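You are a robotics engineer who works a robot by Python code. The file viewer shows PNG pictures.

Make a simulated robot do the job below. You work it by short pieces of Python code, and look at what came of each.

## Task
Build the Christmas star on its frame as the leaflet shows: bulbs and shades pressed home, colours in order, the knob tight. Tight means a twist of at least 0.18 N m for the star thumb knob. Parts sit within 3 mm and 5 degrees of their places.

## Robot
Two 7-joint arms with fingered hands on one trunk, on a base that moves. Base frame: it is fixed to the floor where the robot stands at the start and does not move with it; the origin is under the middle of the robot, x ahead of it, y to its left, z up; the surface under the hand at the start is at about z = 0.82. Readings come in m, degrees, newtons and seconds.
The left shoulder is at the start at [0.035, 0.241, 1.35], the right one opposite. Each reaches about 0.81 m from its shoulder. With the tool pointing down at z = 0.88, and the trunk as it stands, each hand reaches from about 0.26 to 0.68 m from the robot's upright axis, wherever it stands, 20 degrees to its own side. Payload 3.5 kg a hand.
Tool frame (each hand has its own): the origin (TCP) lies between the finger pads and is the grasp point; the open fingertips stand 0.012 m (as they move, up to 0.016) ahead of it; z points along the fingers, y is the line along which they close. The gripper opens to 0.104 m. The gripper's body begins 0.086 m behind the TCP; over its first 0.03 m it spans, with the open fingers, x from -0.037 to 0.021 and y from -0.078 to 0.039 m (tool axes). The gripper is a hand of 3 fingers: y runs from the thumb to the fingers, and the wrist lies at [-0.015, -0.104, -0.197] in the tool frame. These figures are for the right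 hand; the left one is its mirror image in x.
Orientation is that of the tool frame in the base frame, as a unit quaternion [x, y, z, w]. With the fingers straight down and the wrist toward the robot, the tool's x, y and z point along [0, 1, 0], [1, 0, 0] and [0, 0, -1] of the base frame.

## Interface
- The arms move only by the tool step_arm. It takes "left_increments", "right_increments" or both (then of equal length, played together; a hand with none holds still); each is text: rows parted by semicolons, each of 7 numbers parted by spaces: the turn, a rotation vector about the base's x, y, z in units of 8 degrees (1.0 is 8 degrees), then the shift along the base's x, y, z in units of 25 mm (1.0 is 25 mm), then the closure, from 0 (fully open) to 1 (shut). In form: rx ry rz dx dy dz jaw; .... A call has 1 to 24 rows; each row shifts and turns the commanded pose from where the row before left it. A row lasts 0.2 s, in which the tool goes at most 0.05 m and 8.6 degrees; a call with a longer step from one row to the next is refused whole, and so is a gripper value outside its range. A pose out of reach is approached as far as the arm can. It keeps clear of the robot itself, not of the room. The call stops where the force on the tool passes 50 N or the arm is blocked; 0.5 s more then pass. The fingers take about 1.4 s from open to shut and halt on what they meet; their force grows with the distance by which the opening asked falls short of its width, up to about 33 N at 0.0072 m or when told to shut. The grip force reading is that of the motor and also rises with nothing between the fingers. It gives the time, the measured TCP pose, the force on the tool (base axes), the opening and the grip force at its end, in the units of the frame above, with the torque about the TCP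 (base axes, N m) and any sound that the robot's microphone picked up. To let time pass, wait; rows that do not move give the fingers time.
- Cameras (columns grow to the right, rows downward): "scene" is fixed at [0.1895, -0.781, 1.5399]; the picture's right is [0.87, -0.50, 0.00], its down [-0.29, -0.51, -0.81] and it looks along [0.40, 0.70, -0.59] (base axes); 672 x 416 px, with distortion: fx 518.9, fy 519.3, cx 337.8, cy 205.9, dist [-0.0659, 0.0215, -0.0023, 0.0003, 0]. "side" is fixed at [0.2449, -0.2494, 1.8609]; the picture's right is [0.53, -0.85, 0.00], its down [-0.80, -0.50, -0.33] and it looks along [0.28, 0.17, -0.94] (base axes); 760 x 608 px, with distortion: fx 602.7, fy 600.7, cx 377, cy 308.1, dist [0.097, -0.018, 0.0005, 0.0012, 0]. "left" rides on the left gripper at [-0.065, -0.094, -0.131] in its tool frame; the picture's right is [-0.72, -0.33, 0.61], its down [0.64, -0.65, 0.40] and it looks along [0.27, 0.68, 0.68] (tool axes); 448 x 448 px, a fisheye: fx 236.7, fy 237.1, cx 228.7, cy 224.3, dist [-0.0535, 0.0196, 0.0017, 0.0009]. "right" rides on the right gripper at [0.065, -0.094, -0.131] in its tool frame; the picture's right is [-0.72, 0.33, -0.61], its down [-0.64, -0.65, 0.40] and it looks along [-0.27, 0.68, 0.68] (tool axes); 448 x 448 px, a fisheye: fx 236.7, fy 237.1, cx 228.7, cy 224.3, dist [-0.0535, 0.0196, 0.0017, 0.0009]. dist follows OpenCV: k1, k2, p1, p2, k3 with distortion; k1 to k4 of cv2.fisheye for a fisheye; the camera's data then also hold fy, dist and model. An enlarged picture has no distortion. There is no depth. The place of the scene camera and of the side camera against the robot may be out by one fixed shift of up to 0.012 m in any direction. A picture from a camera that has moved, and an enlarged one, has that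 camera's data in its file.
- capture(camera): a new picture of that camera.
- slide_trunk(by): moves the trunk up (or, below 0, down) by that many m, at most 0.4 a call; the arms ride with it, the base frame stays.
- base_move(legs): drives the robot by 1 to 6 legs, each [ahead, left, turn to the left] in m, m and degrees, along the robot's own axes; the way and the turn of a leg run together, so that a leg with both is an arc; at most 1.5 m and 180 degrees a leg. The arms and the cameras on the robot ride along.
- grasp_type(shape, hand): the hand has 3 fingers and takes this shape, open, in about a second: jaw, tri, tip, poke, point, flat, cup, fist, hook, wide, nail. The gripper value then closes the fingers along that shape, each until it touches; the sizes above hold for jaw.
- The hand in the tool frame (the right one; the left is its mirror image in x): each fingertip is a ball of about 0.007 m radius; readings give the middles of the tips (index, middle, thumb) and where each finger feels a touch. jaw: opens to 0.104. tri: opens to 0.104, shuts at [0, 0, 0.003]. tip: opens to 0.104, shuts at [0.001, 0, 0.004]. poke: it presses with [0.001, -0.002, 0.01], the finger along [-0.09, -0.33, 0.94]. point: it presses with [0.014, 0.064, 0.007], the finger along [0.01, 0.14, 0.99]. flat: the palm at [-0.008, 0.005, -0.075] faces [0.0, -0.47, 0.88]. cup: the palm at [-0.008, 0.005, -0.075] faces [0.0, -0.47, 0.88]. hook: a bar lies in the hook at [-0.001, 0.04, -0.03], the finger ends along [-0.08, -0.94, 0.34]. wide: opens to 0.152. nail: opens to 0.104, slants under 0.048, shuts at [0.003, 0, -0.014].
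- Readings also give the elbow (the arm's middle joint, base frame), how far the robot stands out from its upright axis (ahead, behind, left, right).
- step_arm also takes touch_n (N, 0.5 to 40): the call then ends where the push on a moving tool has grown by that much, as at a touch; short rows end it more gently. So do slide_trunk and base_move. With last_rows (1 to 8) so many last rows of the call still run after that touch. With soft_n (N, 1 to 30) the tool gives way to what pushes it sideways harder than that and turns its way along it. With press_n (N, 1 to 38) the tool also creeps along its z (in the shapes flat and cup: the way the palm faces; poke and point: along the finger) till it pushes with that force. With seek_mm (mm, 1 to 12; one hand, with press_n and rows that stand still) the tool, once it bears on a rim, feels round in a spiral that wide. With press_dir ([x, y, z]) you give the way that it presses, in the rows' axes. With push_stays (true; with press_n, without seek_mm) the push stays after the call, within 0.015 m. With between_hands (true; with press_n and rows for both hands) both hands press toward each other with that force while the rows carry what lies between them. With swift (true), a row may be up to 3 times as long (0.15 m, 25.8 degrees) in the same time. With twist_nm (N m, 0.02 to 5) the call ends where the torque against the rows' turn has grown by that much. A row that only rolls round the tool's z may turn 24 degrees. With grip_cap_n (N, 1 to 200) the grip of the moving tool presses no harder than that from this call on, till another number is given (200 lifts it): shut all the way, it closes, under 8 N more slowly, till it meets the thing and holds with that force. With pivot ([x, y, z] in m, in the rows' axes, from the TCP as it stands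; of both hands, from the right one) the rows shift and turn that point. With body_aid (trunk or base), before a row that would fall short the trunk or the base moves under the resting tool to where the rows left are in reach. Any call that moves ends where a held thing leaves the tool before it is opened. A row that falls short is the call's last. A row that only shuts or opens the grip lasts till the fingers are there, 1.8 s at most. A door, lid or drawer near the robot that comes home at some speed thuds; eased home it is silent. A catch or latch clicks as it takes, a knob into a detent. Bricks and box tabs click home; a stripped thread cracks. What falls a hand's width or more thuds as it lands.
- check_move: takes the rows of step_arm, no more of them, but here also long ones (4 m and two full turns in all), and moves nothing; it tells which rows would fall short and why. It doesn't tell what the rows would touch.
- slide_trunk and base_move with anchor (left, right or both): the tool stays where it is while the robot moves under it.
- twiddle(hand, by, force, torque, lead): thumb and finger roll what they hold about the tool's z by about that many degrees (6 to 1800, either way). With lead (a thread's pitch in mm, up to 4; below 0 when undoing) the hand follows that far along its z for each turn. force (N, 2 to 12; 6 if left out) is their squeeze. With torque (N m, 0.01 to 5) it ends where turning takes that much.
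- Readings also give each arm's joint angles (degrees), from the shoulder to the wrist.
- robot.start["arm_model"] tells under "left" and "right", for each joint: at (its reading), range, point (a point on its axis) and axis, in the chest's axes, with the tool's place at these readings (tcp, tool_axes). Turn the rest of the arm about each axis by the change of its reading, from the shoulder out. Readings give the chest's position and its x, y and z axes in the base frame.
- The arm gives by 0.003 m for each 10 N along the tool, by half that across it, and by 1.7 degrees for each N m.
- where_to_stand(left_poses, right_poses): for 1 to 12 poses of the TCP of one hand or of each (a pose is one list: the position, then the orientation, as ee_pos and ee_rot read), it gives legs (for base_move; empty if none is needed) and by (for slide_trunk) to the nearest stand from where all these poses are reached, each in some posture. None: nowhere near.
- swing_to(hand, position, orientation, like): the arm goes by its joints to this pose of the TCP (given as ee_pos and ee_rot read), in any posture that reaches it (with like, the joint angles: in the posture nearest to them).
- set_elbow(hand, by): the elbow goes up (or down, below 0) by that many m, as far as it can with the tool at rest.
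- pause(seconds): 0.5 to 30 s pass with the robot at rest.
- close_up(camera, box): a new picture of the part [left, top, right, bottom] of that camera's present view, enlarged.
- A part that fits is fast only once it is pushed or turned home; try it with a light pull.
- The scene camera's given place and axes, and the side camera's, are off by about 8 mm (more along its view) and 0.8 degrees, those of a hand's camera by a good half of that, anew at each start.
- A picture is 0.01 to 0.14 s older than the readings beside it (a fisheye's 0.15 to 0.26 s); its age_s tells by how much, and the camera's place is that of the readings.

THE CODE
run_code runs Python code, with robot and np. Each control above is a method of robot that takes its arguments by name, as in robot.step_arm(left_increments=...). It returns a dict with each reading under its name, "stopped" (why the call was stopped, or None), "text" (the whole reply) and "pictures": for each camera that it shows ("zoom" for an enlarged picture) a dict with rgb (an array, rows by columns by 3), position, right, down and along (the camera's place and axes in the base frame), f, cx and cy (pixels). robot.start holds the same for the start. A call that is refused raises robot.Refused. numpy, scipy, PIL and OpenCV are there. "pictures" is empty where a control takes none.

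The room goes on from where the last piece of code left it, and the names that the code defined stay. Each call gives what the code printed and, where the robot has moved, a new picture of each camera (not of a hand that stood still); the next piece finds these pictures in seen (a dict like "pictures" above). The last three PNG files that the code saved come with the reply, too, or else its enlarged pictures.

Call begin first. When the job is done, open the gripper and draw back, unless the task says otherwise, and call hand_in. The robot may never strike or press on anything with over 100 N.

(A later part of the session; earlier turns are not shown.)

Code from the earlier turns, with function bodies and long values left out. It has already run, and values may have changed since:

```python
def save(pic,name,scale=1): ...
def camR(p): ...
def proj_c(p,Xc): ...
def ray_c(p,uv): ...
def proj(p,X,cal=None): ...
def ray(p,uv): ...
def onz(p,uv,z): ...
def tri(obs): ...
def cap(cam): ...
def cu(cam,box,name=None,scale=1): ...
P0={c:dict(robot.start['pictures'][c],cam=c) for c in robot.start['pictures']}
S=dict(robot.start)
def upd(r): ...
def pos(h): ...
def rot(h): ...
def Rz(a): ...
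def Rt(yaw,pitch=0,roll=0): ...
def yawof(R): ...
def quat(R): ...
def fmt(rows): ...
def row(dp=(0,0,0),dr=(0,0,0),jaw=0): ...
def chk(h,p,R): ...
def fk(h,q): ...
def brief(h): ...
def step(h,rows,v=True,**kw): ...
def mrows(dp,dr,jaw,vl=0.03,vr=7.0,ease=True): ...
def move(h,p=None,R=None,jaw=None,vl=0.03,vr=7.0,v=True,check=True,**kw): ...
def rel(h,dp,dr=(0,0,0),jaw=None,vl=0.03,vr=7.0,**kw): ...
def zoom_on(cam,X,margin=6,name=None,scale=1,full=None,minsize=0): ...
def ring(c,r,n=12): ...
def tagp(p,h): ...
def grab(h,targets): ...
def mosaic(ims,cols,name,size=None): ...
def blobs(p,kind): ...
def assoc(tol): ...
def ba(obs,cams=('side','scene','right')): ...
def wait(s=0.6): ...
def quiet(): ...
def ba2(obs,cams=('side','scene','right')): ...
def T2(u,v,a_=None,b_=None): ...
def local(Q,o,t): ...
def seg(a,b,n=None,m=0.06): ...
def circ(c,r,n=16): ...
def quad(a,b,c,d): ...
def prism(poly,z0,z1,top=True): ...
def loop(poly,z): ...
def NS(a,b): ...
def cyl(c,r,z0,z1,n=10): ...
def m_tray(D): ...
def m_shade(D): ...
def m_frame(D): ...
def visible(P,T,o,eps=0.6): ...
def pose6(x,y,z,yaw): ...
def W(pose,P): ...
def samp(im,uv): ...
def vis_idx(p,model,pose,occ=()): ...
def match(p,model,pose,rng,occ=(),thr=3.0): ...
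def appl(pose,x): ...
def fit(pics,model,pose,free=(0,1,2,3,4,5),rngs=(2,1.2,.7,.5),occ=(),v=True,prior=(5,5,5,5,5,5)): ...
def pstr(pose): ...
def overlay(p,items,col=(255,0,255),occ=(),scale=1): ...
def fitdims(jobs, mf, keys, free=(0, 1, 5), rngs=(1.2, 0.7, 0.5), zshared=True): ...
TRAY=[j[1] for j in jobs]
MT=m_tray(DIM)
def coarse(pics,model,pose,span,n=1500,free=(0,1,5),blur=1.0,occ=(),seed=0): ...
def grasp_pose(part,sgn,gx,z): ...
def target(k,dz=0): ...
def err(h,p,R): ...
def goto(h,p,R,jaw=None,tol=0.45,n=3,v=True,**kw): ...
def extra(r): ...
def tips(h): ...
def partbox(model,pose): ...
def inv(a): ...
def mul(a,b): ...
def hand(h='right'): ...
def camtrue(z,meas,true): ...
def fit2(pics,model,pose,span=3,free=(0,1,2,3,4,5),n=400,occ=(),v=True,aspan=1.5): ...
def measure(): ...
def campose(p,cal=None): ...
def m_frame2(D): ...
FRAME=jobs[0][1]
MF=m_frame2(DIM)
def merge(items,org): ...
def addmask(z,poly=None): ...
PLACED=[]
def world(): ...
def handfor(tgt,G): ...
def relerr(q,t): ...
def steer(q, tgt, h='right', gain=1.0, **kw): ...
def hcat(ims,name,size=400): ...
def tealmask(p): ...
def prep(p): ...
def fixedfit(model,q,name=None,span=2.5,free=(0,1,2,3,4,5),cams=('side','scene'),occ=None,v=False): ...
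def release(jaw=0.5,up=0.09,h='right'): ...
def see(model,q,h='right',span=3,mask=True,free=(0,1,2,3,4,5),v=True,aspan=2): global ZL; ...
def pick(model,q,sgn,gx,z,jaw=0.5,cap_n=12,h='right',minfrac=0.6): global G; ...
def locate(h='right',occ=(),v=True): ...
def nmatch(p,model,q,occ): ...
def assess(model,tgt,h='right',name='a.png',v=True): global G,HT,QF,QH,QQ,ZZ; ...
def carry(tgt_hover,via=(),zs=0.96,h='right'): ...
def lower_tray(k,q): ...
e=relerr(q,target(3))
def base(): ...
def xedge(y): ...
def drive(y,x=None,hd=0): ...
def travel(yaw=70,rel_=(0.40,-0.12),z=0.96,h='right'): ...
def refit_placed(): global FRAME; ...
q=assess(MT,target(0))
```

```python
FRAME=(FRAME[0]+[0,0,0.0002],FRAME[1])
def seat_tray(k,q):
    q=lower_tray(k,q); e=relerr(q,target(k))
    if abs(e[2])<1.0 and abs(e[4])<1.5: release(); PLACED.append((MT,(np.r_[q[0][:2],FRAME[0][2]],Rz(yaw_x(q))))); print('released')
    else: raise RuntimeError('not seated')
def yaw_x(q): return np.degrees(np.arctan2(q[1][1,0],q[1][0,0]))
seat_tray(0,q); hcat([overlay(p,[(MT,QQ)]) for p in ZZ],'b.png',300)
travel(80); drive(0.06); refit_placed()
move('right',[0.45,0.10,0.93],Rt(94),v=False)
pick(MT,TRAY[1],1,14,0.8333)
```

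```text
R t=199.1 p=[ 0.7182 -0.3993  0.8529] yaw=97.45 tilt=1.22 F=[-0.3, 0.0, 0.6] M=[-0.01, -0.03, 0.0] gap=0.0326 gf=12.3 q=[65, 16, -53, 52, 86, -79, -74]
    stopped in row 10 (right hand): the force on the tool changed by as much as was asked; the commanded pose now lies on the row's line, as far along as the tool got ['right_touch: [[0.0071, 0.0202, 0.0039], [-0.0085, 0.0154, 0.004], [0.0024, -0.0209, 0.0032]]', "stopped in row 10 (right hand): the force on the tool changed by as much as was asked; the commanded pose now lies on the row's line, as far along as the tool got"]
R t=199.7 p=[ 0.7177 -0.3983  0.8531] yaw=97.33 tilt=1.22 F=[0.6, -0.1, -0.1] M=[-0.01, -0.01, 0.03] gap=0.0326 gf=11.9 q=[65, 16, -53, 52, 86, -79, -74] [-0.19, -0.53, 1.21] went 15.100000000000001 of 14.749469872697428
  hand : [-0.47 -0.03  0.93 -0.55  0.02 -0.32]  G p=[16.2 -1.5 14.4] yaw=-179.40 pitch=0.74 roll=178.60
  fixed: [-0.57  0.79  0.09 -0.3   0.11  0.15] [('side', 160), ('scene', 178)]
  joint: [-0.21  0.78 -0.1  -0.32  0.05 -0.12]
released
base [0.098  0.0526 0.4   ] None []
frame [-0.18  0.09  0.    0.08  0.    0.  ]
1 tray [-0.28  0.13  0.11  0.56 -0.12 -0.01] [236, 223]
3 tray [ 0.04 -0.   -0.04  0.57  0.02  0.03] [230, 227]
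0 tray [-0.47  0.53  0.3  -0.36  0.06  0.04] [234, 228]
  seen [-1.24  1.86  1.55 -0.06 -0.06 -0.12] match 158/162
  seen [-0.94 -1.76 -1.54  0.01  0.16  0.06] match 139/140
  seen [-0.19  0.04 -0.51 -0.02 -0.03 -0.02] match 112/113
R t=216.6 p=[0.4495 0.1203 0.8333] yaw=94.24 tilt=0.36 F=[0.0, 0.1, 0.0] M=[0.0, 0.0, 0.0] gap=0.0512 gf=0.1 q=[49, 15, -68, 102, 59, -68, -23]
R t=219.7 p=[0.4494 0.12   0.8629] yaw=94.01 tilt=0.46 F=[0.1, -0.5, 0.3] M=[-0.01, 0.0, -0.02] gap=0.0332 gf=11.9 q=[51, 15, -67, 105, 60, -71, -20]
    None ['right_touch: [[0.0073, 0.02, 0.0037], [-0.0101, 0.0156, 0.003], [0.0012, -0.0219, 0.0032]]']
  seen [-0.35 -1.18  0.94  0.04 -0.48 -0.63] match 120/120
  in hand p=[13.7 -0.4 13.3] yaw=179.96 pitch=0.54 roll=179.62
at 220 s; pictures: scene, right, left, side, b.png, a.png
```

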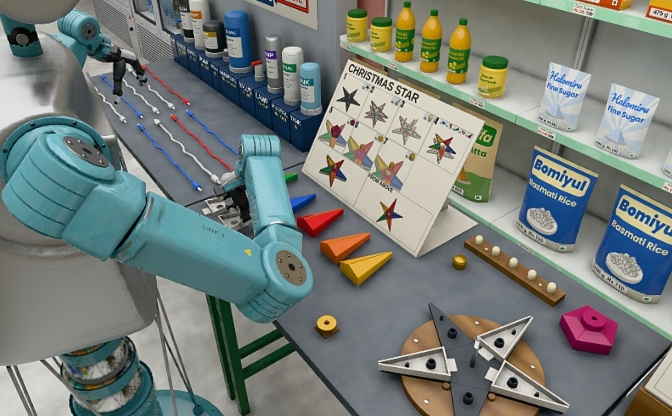

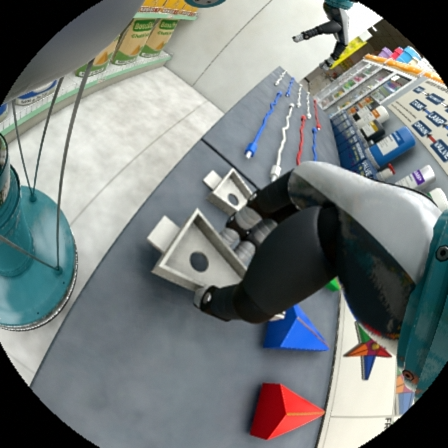

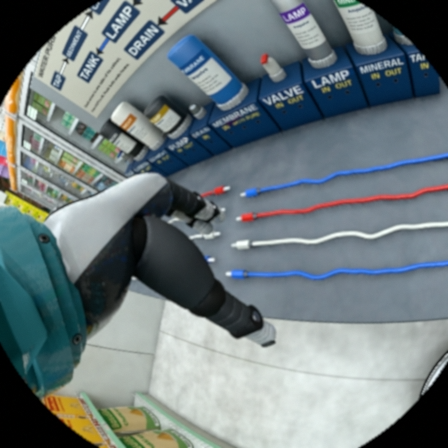

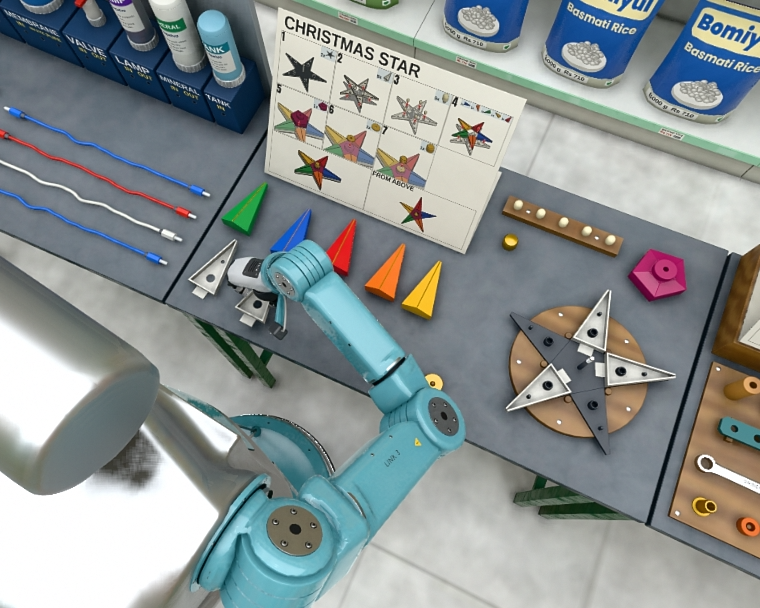

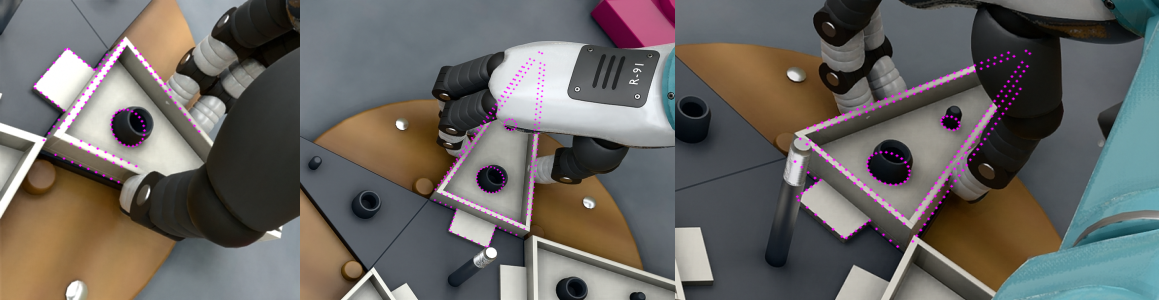

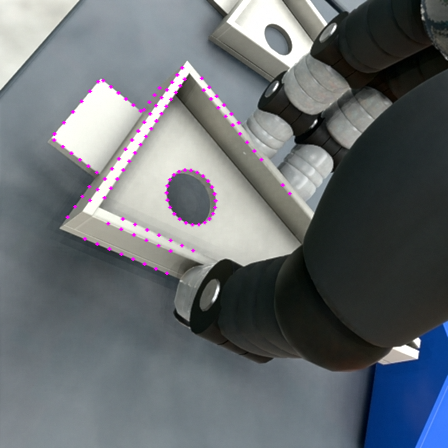

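```python
travel(30,(0.40,-0.25)); drive(-0.06)
carry(target(2,28),via=[((0.53,-0.38),-10)]); q=assess(MT,target(2)); steer(q,target(2,15)); q=assess(MT,target(2))
```

```text
base [ 0.1109 -0.0603  0.3   ] None ['right_touch: [[0.0066, 0.0204, 0.0036], [-0.0098, 0.0155, 0.004], [0.0013, -0.0208, 0.0034]]']
R t=232.1 p=[ 0.5792 -0.4673  0.8815] yaw=-46.31 tilt=0.83 F=[-0.4, 0.0, -0.5] M=[-0.02, -0.02, 0.01] gap=0.0319 gf=12.0 q=[29, 60, -32, 116, 25, -91, 83] [0.2581, -0.5569, 1.0631]
  hand : [-0.12 -0.06 28.68  1.79  2.63 -0.72]  G p=[14.7 -1.6 12.8] yaw=178.53 pitch=-1.84 roll=178.67
  fixed: [-0.4   0.32 28.2   1.77  2.26 -0.83] [('side', 30), ('scene', 181)]
  joint: [-0.02  0.15 28.45  1.83  2.61 -1.03]
  hand : [-0.34 -0.36 15.98 -1.46 -0.29  0.4 ]  G p=[14.4 -2.1 14.1] yaw=179.84 pitch=-1.86 roll=178.78
  fixed: [-0.6  -0.06 15.58 -1.46 -0.55  0.57] [('side', 31), ('scene', 184)]
  joint: [-0.29 -0.24 15.84 -1.4  -0.2   0.28]
at 234 s; pictures: scene, right, left, side, a.png
```

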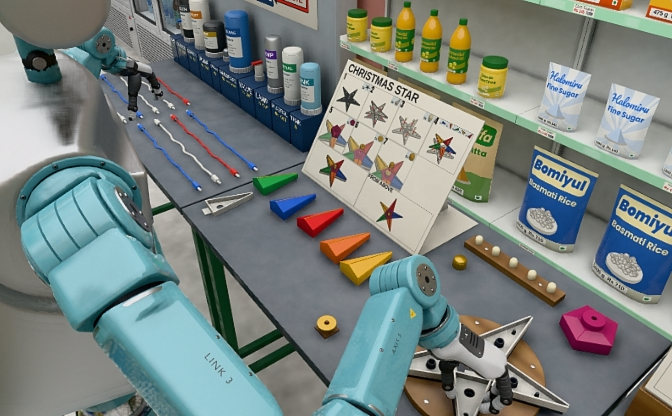

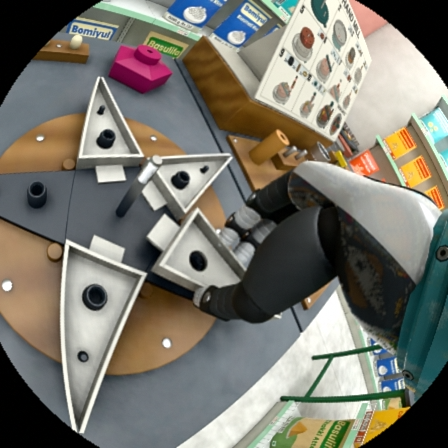

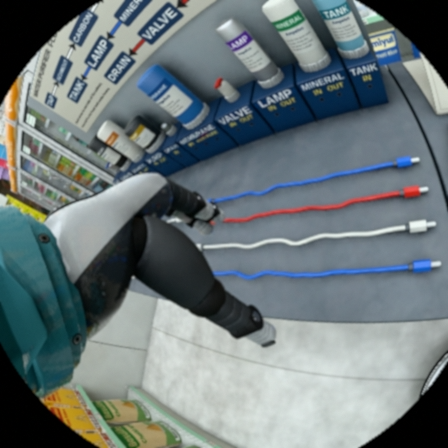

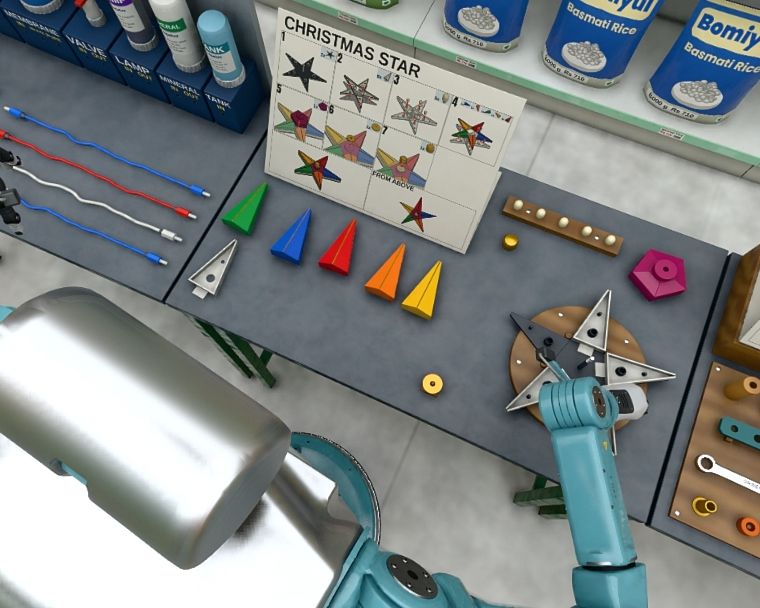

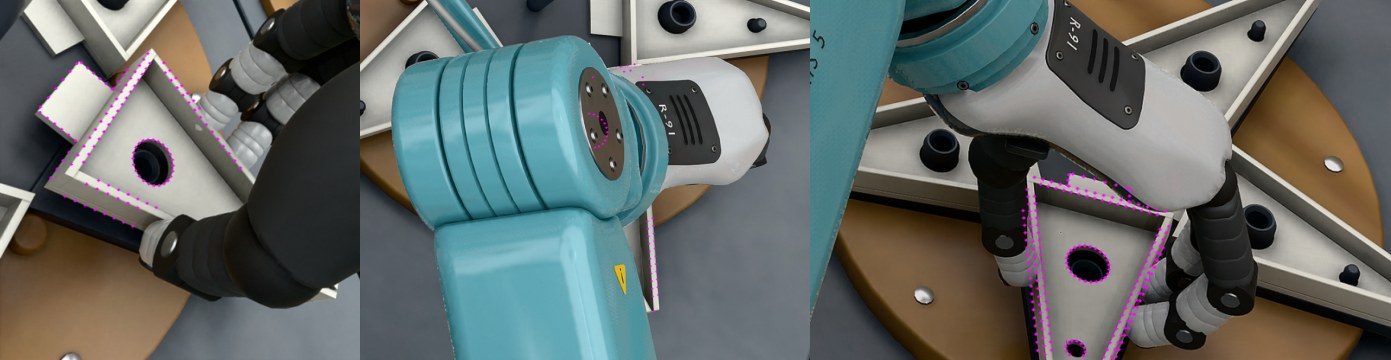

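```python
def align(model,tgt,dz,q,n=4,tol=(0.5,0.6,1.0)):
    for i in range(n):
        e=relerr(q,tgt)
        if np.hypot(e[0],e[1])<tol[0] and abs(e[3])<tol[1] and max(abs(e[4]),abs(e[5]))<tol[2] and abs(e[2]-dz)<3: return q
        steer(q,(tgt[0]+[0,0,dz/1000],tgt[1]),gain=0.9); q=assess(model,tgt)
    print('align: not converged'); return q
q=align(MT,target(2),15,q); seat_tray(2,q)
```

```text
hand : [ 0.35  0.83 14.58 -0.66 -0.24  0.43]  G p=[14.2 -1.9 13.4] yaw=-179.97 pitch=-1.65 roll=178.97
  fixed: [ 0.22  1.11 14.34 -0.68 -0.56  0.51] [('side', 32), ('scene', 177)]
  joint: [ 0.42  0.96 14.46 -0.61 -0.25  0.23]
  hand : [-0.53 -0.04 14.71  0.25  0.01 -0.26]  G p=[13.1 -0.8 15.4] yaw=179.60 pitch=-1.60 roll=178.91
  fixed: [-0.72  0.28 14.35  0.22 -0.24 -0.1 ] [('side', 29), ('scene', 174)]
  joint: [-0.45  0.12 14.52  0.3   0.08 -0.43]
R t=238.3 p=[ 0.579  -0.4662  0.8531] yaw=-46.92 tilt=2.03 F=[0.0, -1.2, 1.3] M=[0.0, -0.02, -0.03] gap=0.0318 gf=11.7 q=[28, 57, -35, 112, 20, -91, 83]
    stopped in row 10 (right hand): the force on the tool changed by as much as was asked; the commanded pose now lies on the row's line, as far along as the tool got ['right_touch: [[0.0076, 0.0205, 0.004], [-0.0107, 0.0157, 0.0031], [0.0011, -0.0223, 0.0028]]', "stopped in row 10 (right hand): the force on the tool changed by as much as was asked; the commanded pose now lies on the row's line, as far along as the tool got"]
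R t=238.9 p=[ 0.5793 -0.4657  0.8532] yaw=-46.92 tilt=2.03 F=[-0.4, -0.6, -0.2] M=[0.05, -0.01, -0.04] gap=0.0318 gf=11.6 q=[28, 57, -35, 112, 20, -91, 83] [-0.15, -0.62, 0.28] went 15.700000000000047 of 14.517038301135043
  hand : [-0.52 -0.7   0.36  0.62  0.12 -0.18]  G p=[14.4 -3.  12.6] yaw=179.26 pitch=-1.90 roll=178.91
  fixed: [-1.07 -0.76  0.05  0.53  0.39  0.02] [('side', 28), ('scene', 142)]
  joint: [-0.56 -0.99  0.52  0.41  0.41 -0.6 ]
released
at 243 s; pictures: scene, right, side, a.png
```

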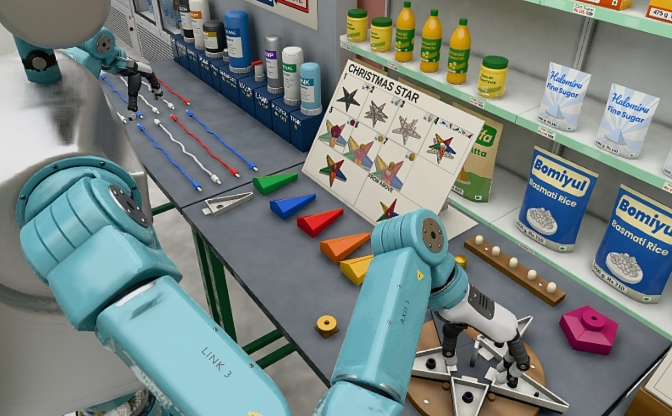

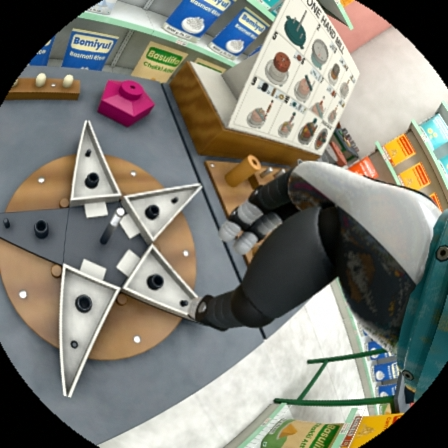

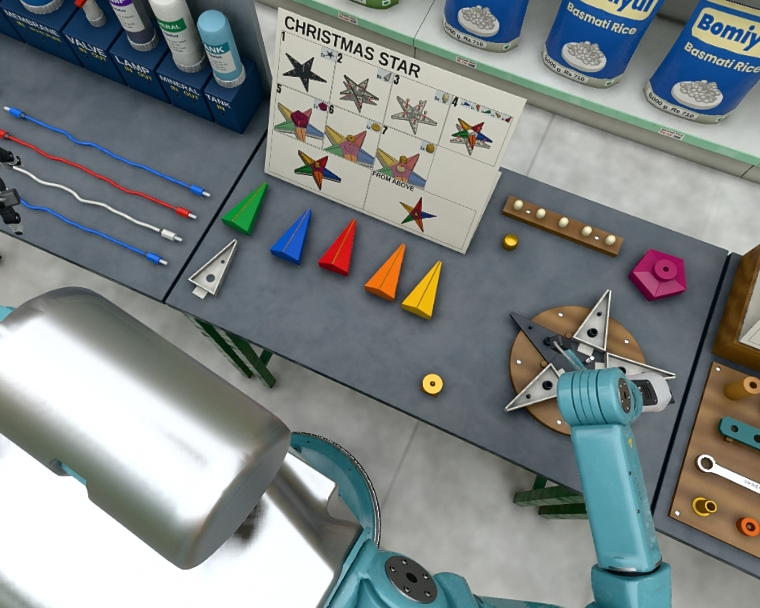

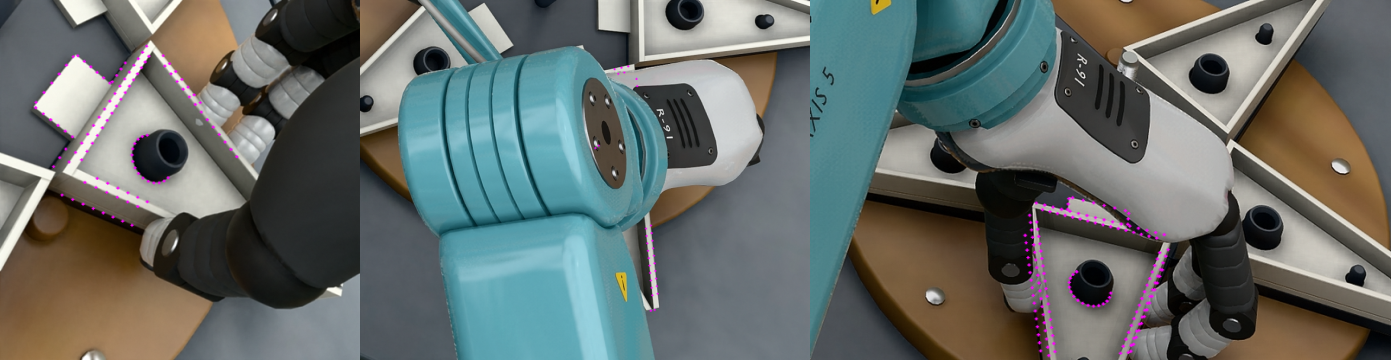

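```python
print([onz(P0['scene'],u,0.82) for u in[(75,80),(180,208),(160,68)]],[onz(P0['scene'],u,0.0) for u in[(65,170),(133,228),(85,155),(0,190)]])
p,R=grasp_pose(TRAY[0],-1,14,0.8333); print(robot.where_to_stand(right_poses=[list(p)+quat(R),list(p+[0,0,.1])+quat(R)])['text'])
travel(0,(0.42,-0.25)); drive(0.25); wait(.6)
hcat([cap('left'),cu('scene',[0,0,300,250])],'a.png',500)
```

```text
[array([0.2377, 1.2617, 0.82  ]), array([0.3571, 0.2748, 0.82  ]), array([0.5386, 1.2173, 0.82  ])] [array([0.0635, 2.1868, 0.    ]), array([0.2972, 1.4352, 0.    ]), array([0.1901, 2.3117, 0.    ]), array([-0.2783,  2.144 ,  0.    ])]
legs: [[0.0, 0.3, 0.0]]
by: 0.0
base [0.0733 0.2483 0.5   ] None []
at 248 s; pictures: scene, right, left, side, a.png
```

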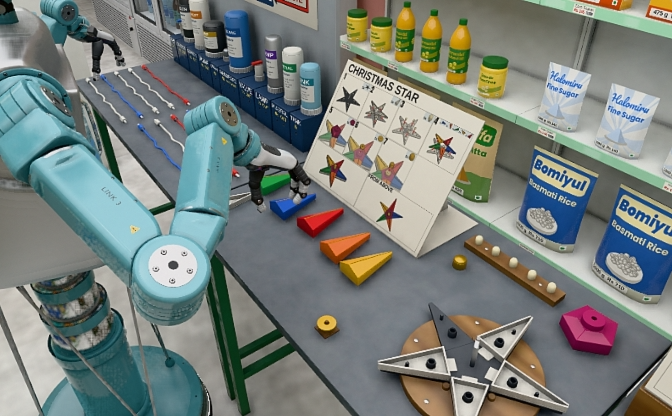

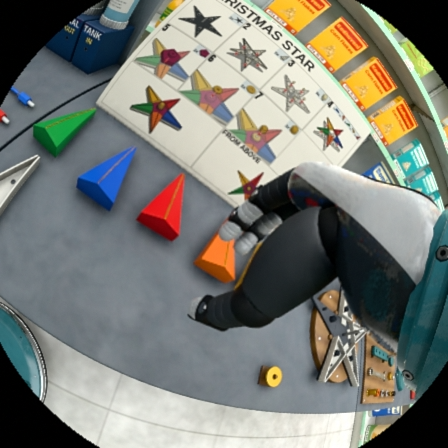

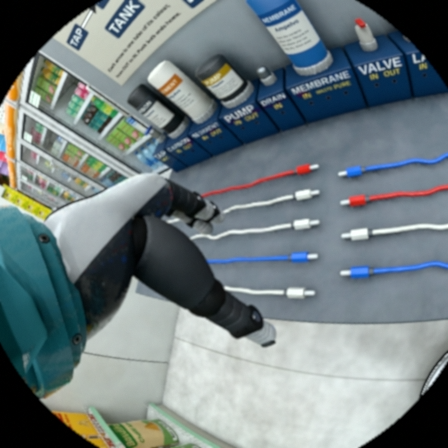

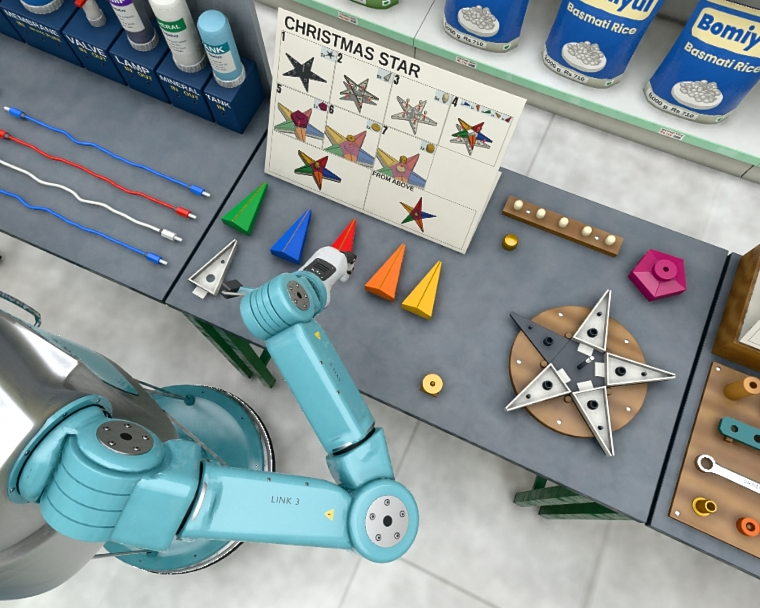

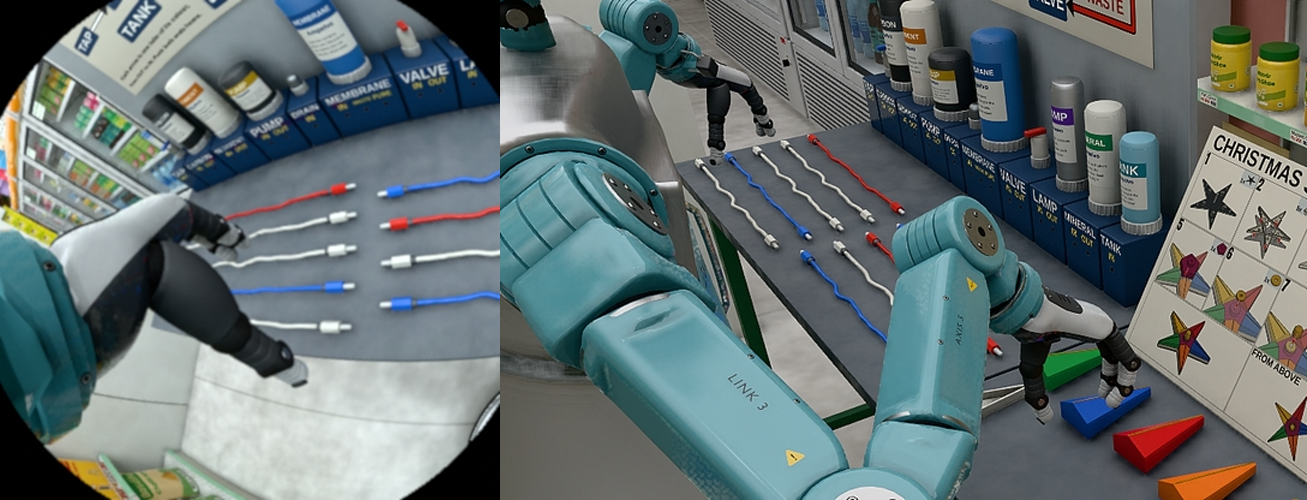

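```python
refit_placed(); travel(-10,(0.38,-0.33)); drive(0.70)
move('right',[0.45,0.26,0.95],Rt(-60)); print(S['right_elbow'])
pick(MT,TRAY[0],-1,14,0.8333); print(S['right_elbow'])
```

```text
frame [ 0.23  0.38  0.   -0.1   0.    0.  ]
1 tray [-0.32  0.09  0.1   0.51 -0.12 -0.02] [236, 223]
3 tray [ 0.07 -0.02 -0.02  0.6  -0.02  0.02] [256, 227]
0 tray [-0.51  0.52  0.31 -0.39  0.08  0.02] [233, 226]
2 tray [-0.53 -0.62 -0.    0.85  0.34 -0.42] [229, 156]
base [0.0118 0.6892 0.1   ] None []
R t=254.7 p=[0.4488 0.2602 0.95  ] yaw=-60.09 tilt=0.26 F=[-0.4, -0.3, 0.4] M=[0.04, 0.0, 0.02] gap=0.0517 gf=0.1 q=[31, 65, -24, 123, 33, -107, 90]
[0.1597, 0.182, 1.0921]
  seen [-1.45  0.78 -0.51  0.38 -0.88  0.01] match 164/182
  seen [ 0.72  0.35  0.23  0.04  0.17 -0.18] match 129/132
  seen [-1.1  -0.26 -0.27 -0.02 -0.12  0.07] match 109/109
R t=261.4 p=[0.4541 0.2321 0.8324] yaw=-88.40 tilt=0.11 F=[0.5, -0.7, 0.8] M=[-0.05, 0.0, 0.01] gap=0.0529 gf=0.1 q=[29, 51, -31, 101, 20, -108, 109]
R t=264.1 p=[0.4543 0.2321 0.862 ] yaw=-88.40 tilt=0.16 F=[0.1, -0.6, 0.0] M=[-0.01, 0.0, -0.02] gap=0.0339 gf=11.7 q=[31, 52, -29, 104, 22, -112, 108]
    None ['right_touch: [[0.0059, 0.016, 0.004], [-0.0124, 0.0187, 0.0043], [-0.0009, -0.0211, 0.0028]]']
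  seen [ 0.2   2.14  1.5  -2.92 -1.74  0.5 ] match 111/111
  in hand p=[-16.5  -1.5  11.7] yaw=2.84 pitch=2.69 roll=-179.67
[0.1802, 0.2209, 1.0383]
at 265 s; pictures: scene, right, left, side, a.png
```

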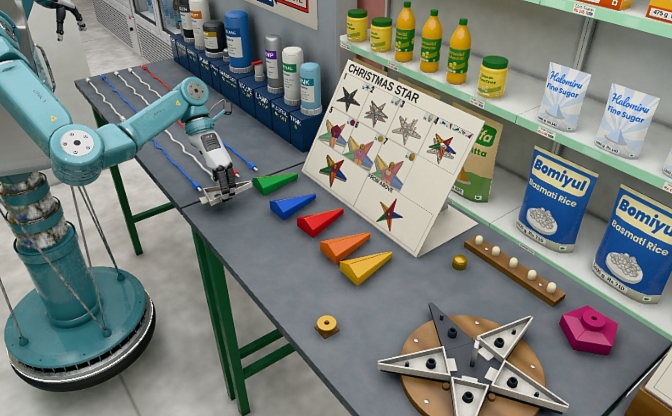

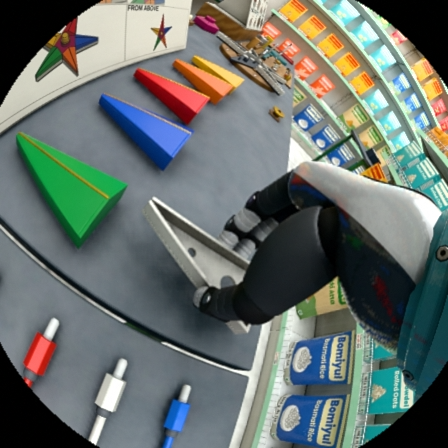

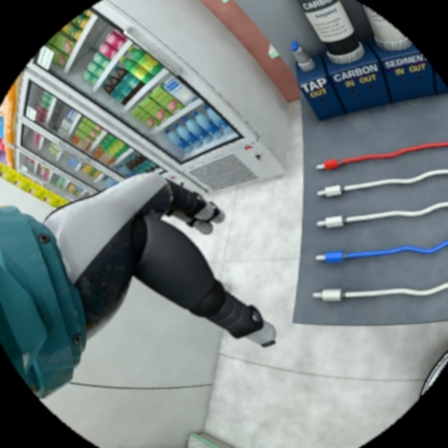

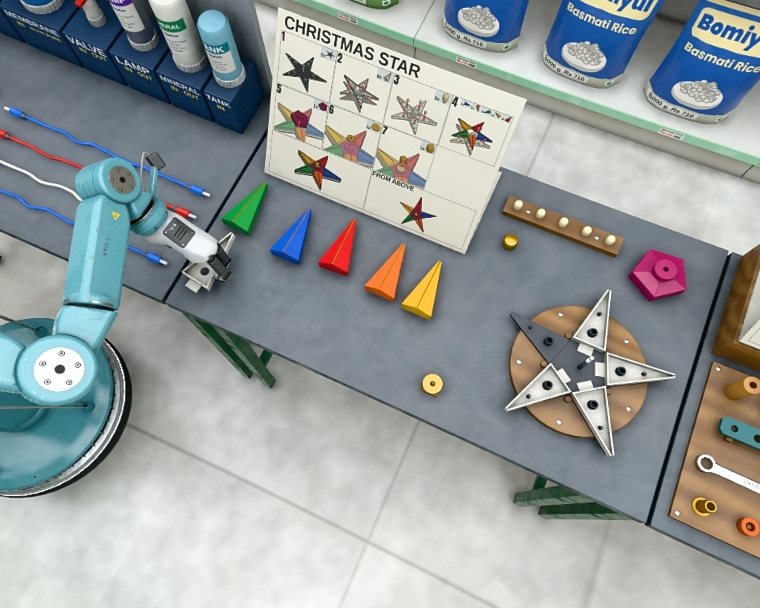

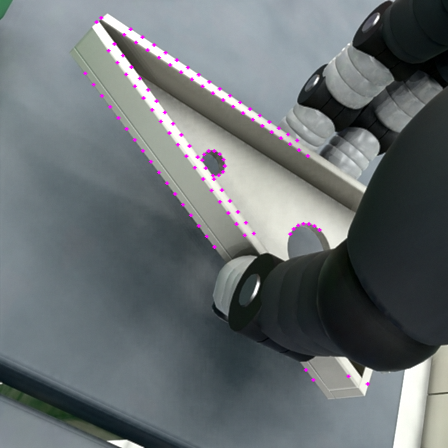

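```python
FRAME=pose6(0.6367,-0.4105,0.8394,7.27)
move('right',pos('right')+[0,0,0.02],v=False,check=False)
move('right',[0.44,0.25,0.90],Rt(-70),v=False); move('right',[0.42,0.30,0.95],Rt(-40),v=False)
travel(-10,(0.40,-0.28)); drive(-0.02)
carry(target(4,28)); q=assess(MT,target(4)); q=align(MT,target(4),15,q)
```

```text
base [ 0.1121 -0.0175  0.5   ] None ['right_touch: [[0.005, 0.0149, 0.0036], [-0.0125, 0.0192, 0.0036], [-0.0021, -0.0208, 0.0036]]']
R t=277.6 p=[ 0.6528 -0.3295  0.8819] yaw=-7.94 tilt=2.61 F=[-0.1, 0.5, 0.0] M=[0.02, -0.04, 0.02] gap=0.0322 gf=11.6 q=[40, 49, -38, 106, 30, -76, 46] [0.3125, -0.4687, 1.0401]
  hand : [ 0.37  1.3  28.97  0.87  0.32 -0.54]  G p=[-15.2  -3.4  13.5] yaw=1.96 pitch=2.07 roll=-179.75
  fixed: [ 0.67  1.24 29.4   0.22  1.41  0.31] [('side', 63), ('scene', 188)]
  joint: [ 0.73  1.17 29.23  0.17  1.59  0.03]
  hand : [-1.26 -0.77 17.61  1.1  -1.27 -0.54]  G p=[-15.6  -1.8  11.9] yaw=1.89 pitch=2.18 roll=-179.46
  fixed: [-1.08 -0.85 17.91  0.2   0.09  0.26] [('side', 70), ('scene', 190)]
  joint: [-1.08 -0.87 17.83  0.14  0.23  0.05]
  hand : [-0.09  0.39 14.51  0.57 -1.2  -0.51]  G p=[-16.3  -1.8  13.7] yaw=1.86 pitch=2.28 roll=-179.49
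  fixed: [ 0.11  0.32 14.88 -0.29  0.09  0.19] [('side', 69), ('scene', 186)]
  joint: [ 0.24  0.19 14.59 -0.35  0.28 -0.04]
at 280 s; pictures: scene, right, left, side, a.png
```

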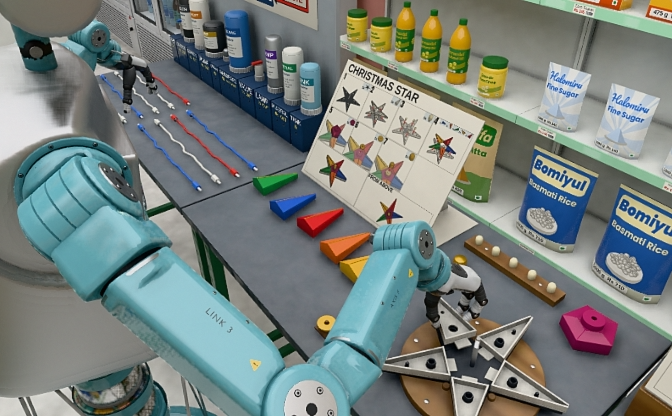

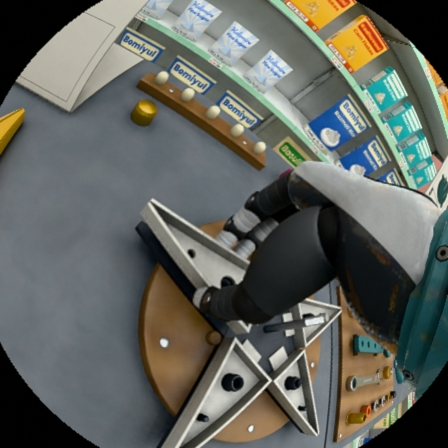

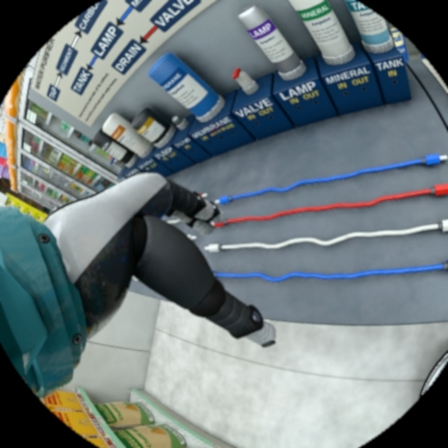

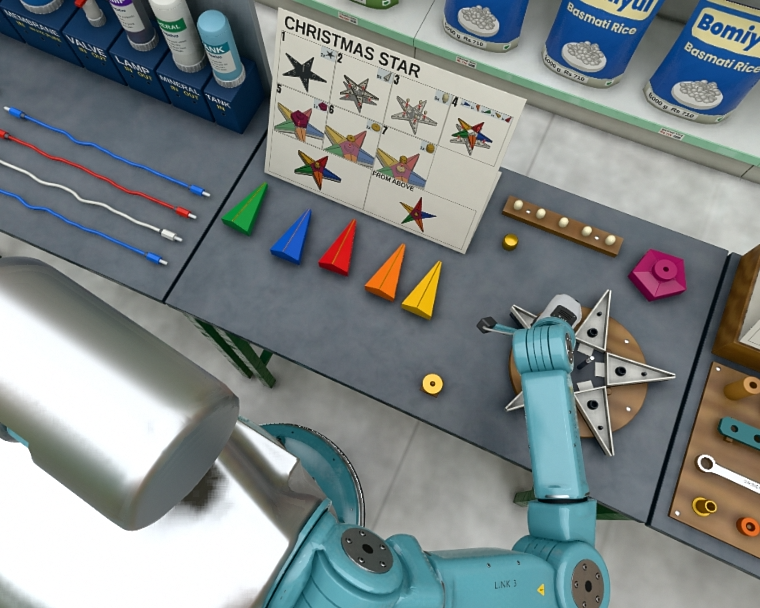

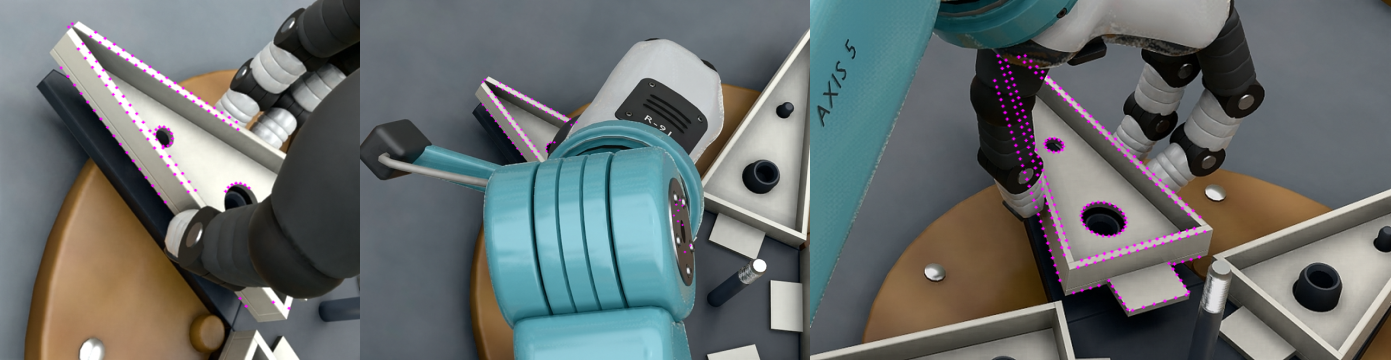

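```python
seat_tray(4,q); travel(10,(0.42,-0.10)); wait(.6)
def refit_placed(name=None):
    for i,(m,q) in enumerate(PLACED):
        oc=[(MF,FRAME)]+PLACED[:i]+PLACED[i+1:]
        k=int(np.argmin([np.linalg.norm(target(j)[0][:2]-q[0][:2]) for j in range(5)]))
        zz=[tealmask(zoom_on(c,partbox(m,q),6)) for c in('side','scene')]
        nv=[len(vis_idx(p,m,q,oc)) for p in zz]
        if min(nv)<25: print(k,'hidden',nv); continue
        q=fit(zz,m,q,rngs=(1.5,1,.6,.4),occ=oc,v=False); PLACED[i]=(m,q); print(k,'tray' if m is MT else 'shade',relerr(q,target(k)).round(2),[nmatch(p,m,q,oc) for p in zz])
refit_placed()
hcat([zoom_on(c,ring(FRAME[0],0.15),4) for c in('side','scene')],'a.png',500)
ba_=zoom_on('side',ring([0.86,-0.215,0.835],0.06),0,'b.png',1.2); bb_=zoom_on('scene',ring([0.85,-0.215,0.835],0.06),0,'c.png',1.5)
```

```text
R t=282.6 p=[ 0.6541 -0.3288  0.8518] yaw=-8.34 tilt=1.23 F=[0.2, -0.9, 1.2] M=[0.0, 0.01, 0.02] gap=0.0322 gf=12.0 q=[38, 48, -39, 102, 28, -70, 47]
    stopped in row 10 (right hand): the force on the tool changed by as much as was asked; the commanded pose now lies on the row's line, as far along as the tool got ['right_touch: [[0.0062, 0.0158, 0.0034], [-0.0116, 0.0188, 0.0037], [-0.0022, -0.0203, 0.003]]', "stopped in row 10 (right hand): the force on the tool changed by as much as was asked; the commanded pose now lies on the row's line, as far along as the tool got"]
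R t=283.2 p=[ 0.653  -0.3301  0.8512] yaw=-8.34 tilt=1.23 F=[0.0, 0.0, 0.3] M=[0.0, -0.01, -0.01] gap=0.0322 gf=12.5 q=[38, 49, -39, 102, 28, -70, 47] [0.04, 0.0, 0.15] went 16.000000000000014 of 14.586966657235244
  hand : [-0.32  0.28 -0.    0.7  -1.26 -0.16]  G p=[-14.9  -2.3  10.2] yaw=1.79 pitch=2.15 roll=-179.29
  fixed: [-0.31  0.44  0.46 -0.18 -0.01  0.22] [('side', 70), ('scene', 179)]
  joint: [-0.27  0.38  0.33 -0.22  0.11  0.06]
released
1 tray [-0.71  0.41  0.13  0.52 -0.12 -0.02] [235, 223]
3 tray [ 0.21 -0.48  0.01  0.6   0.01  0.03] [252, 225]
0 tray [-0.33  1.    0.32 -0.39  0.07  0.02] [234, 226]
2 tray [-0.94 -0.88  0.01  0.87  0.38 -0.49] [229, 155]
4 tray [-0.38  0.47  0.44 -0.11 -0.04  0.14] [226, 234]
at 291 s; pictures: scene, right, side, a.png, b.png, c.png
```

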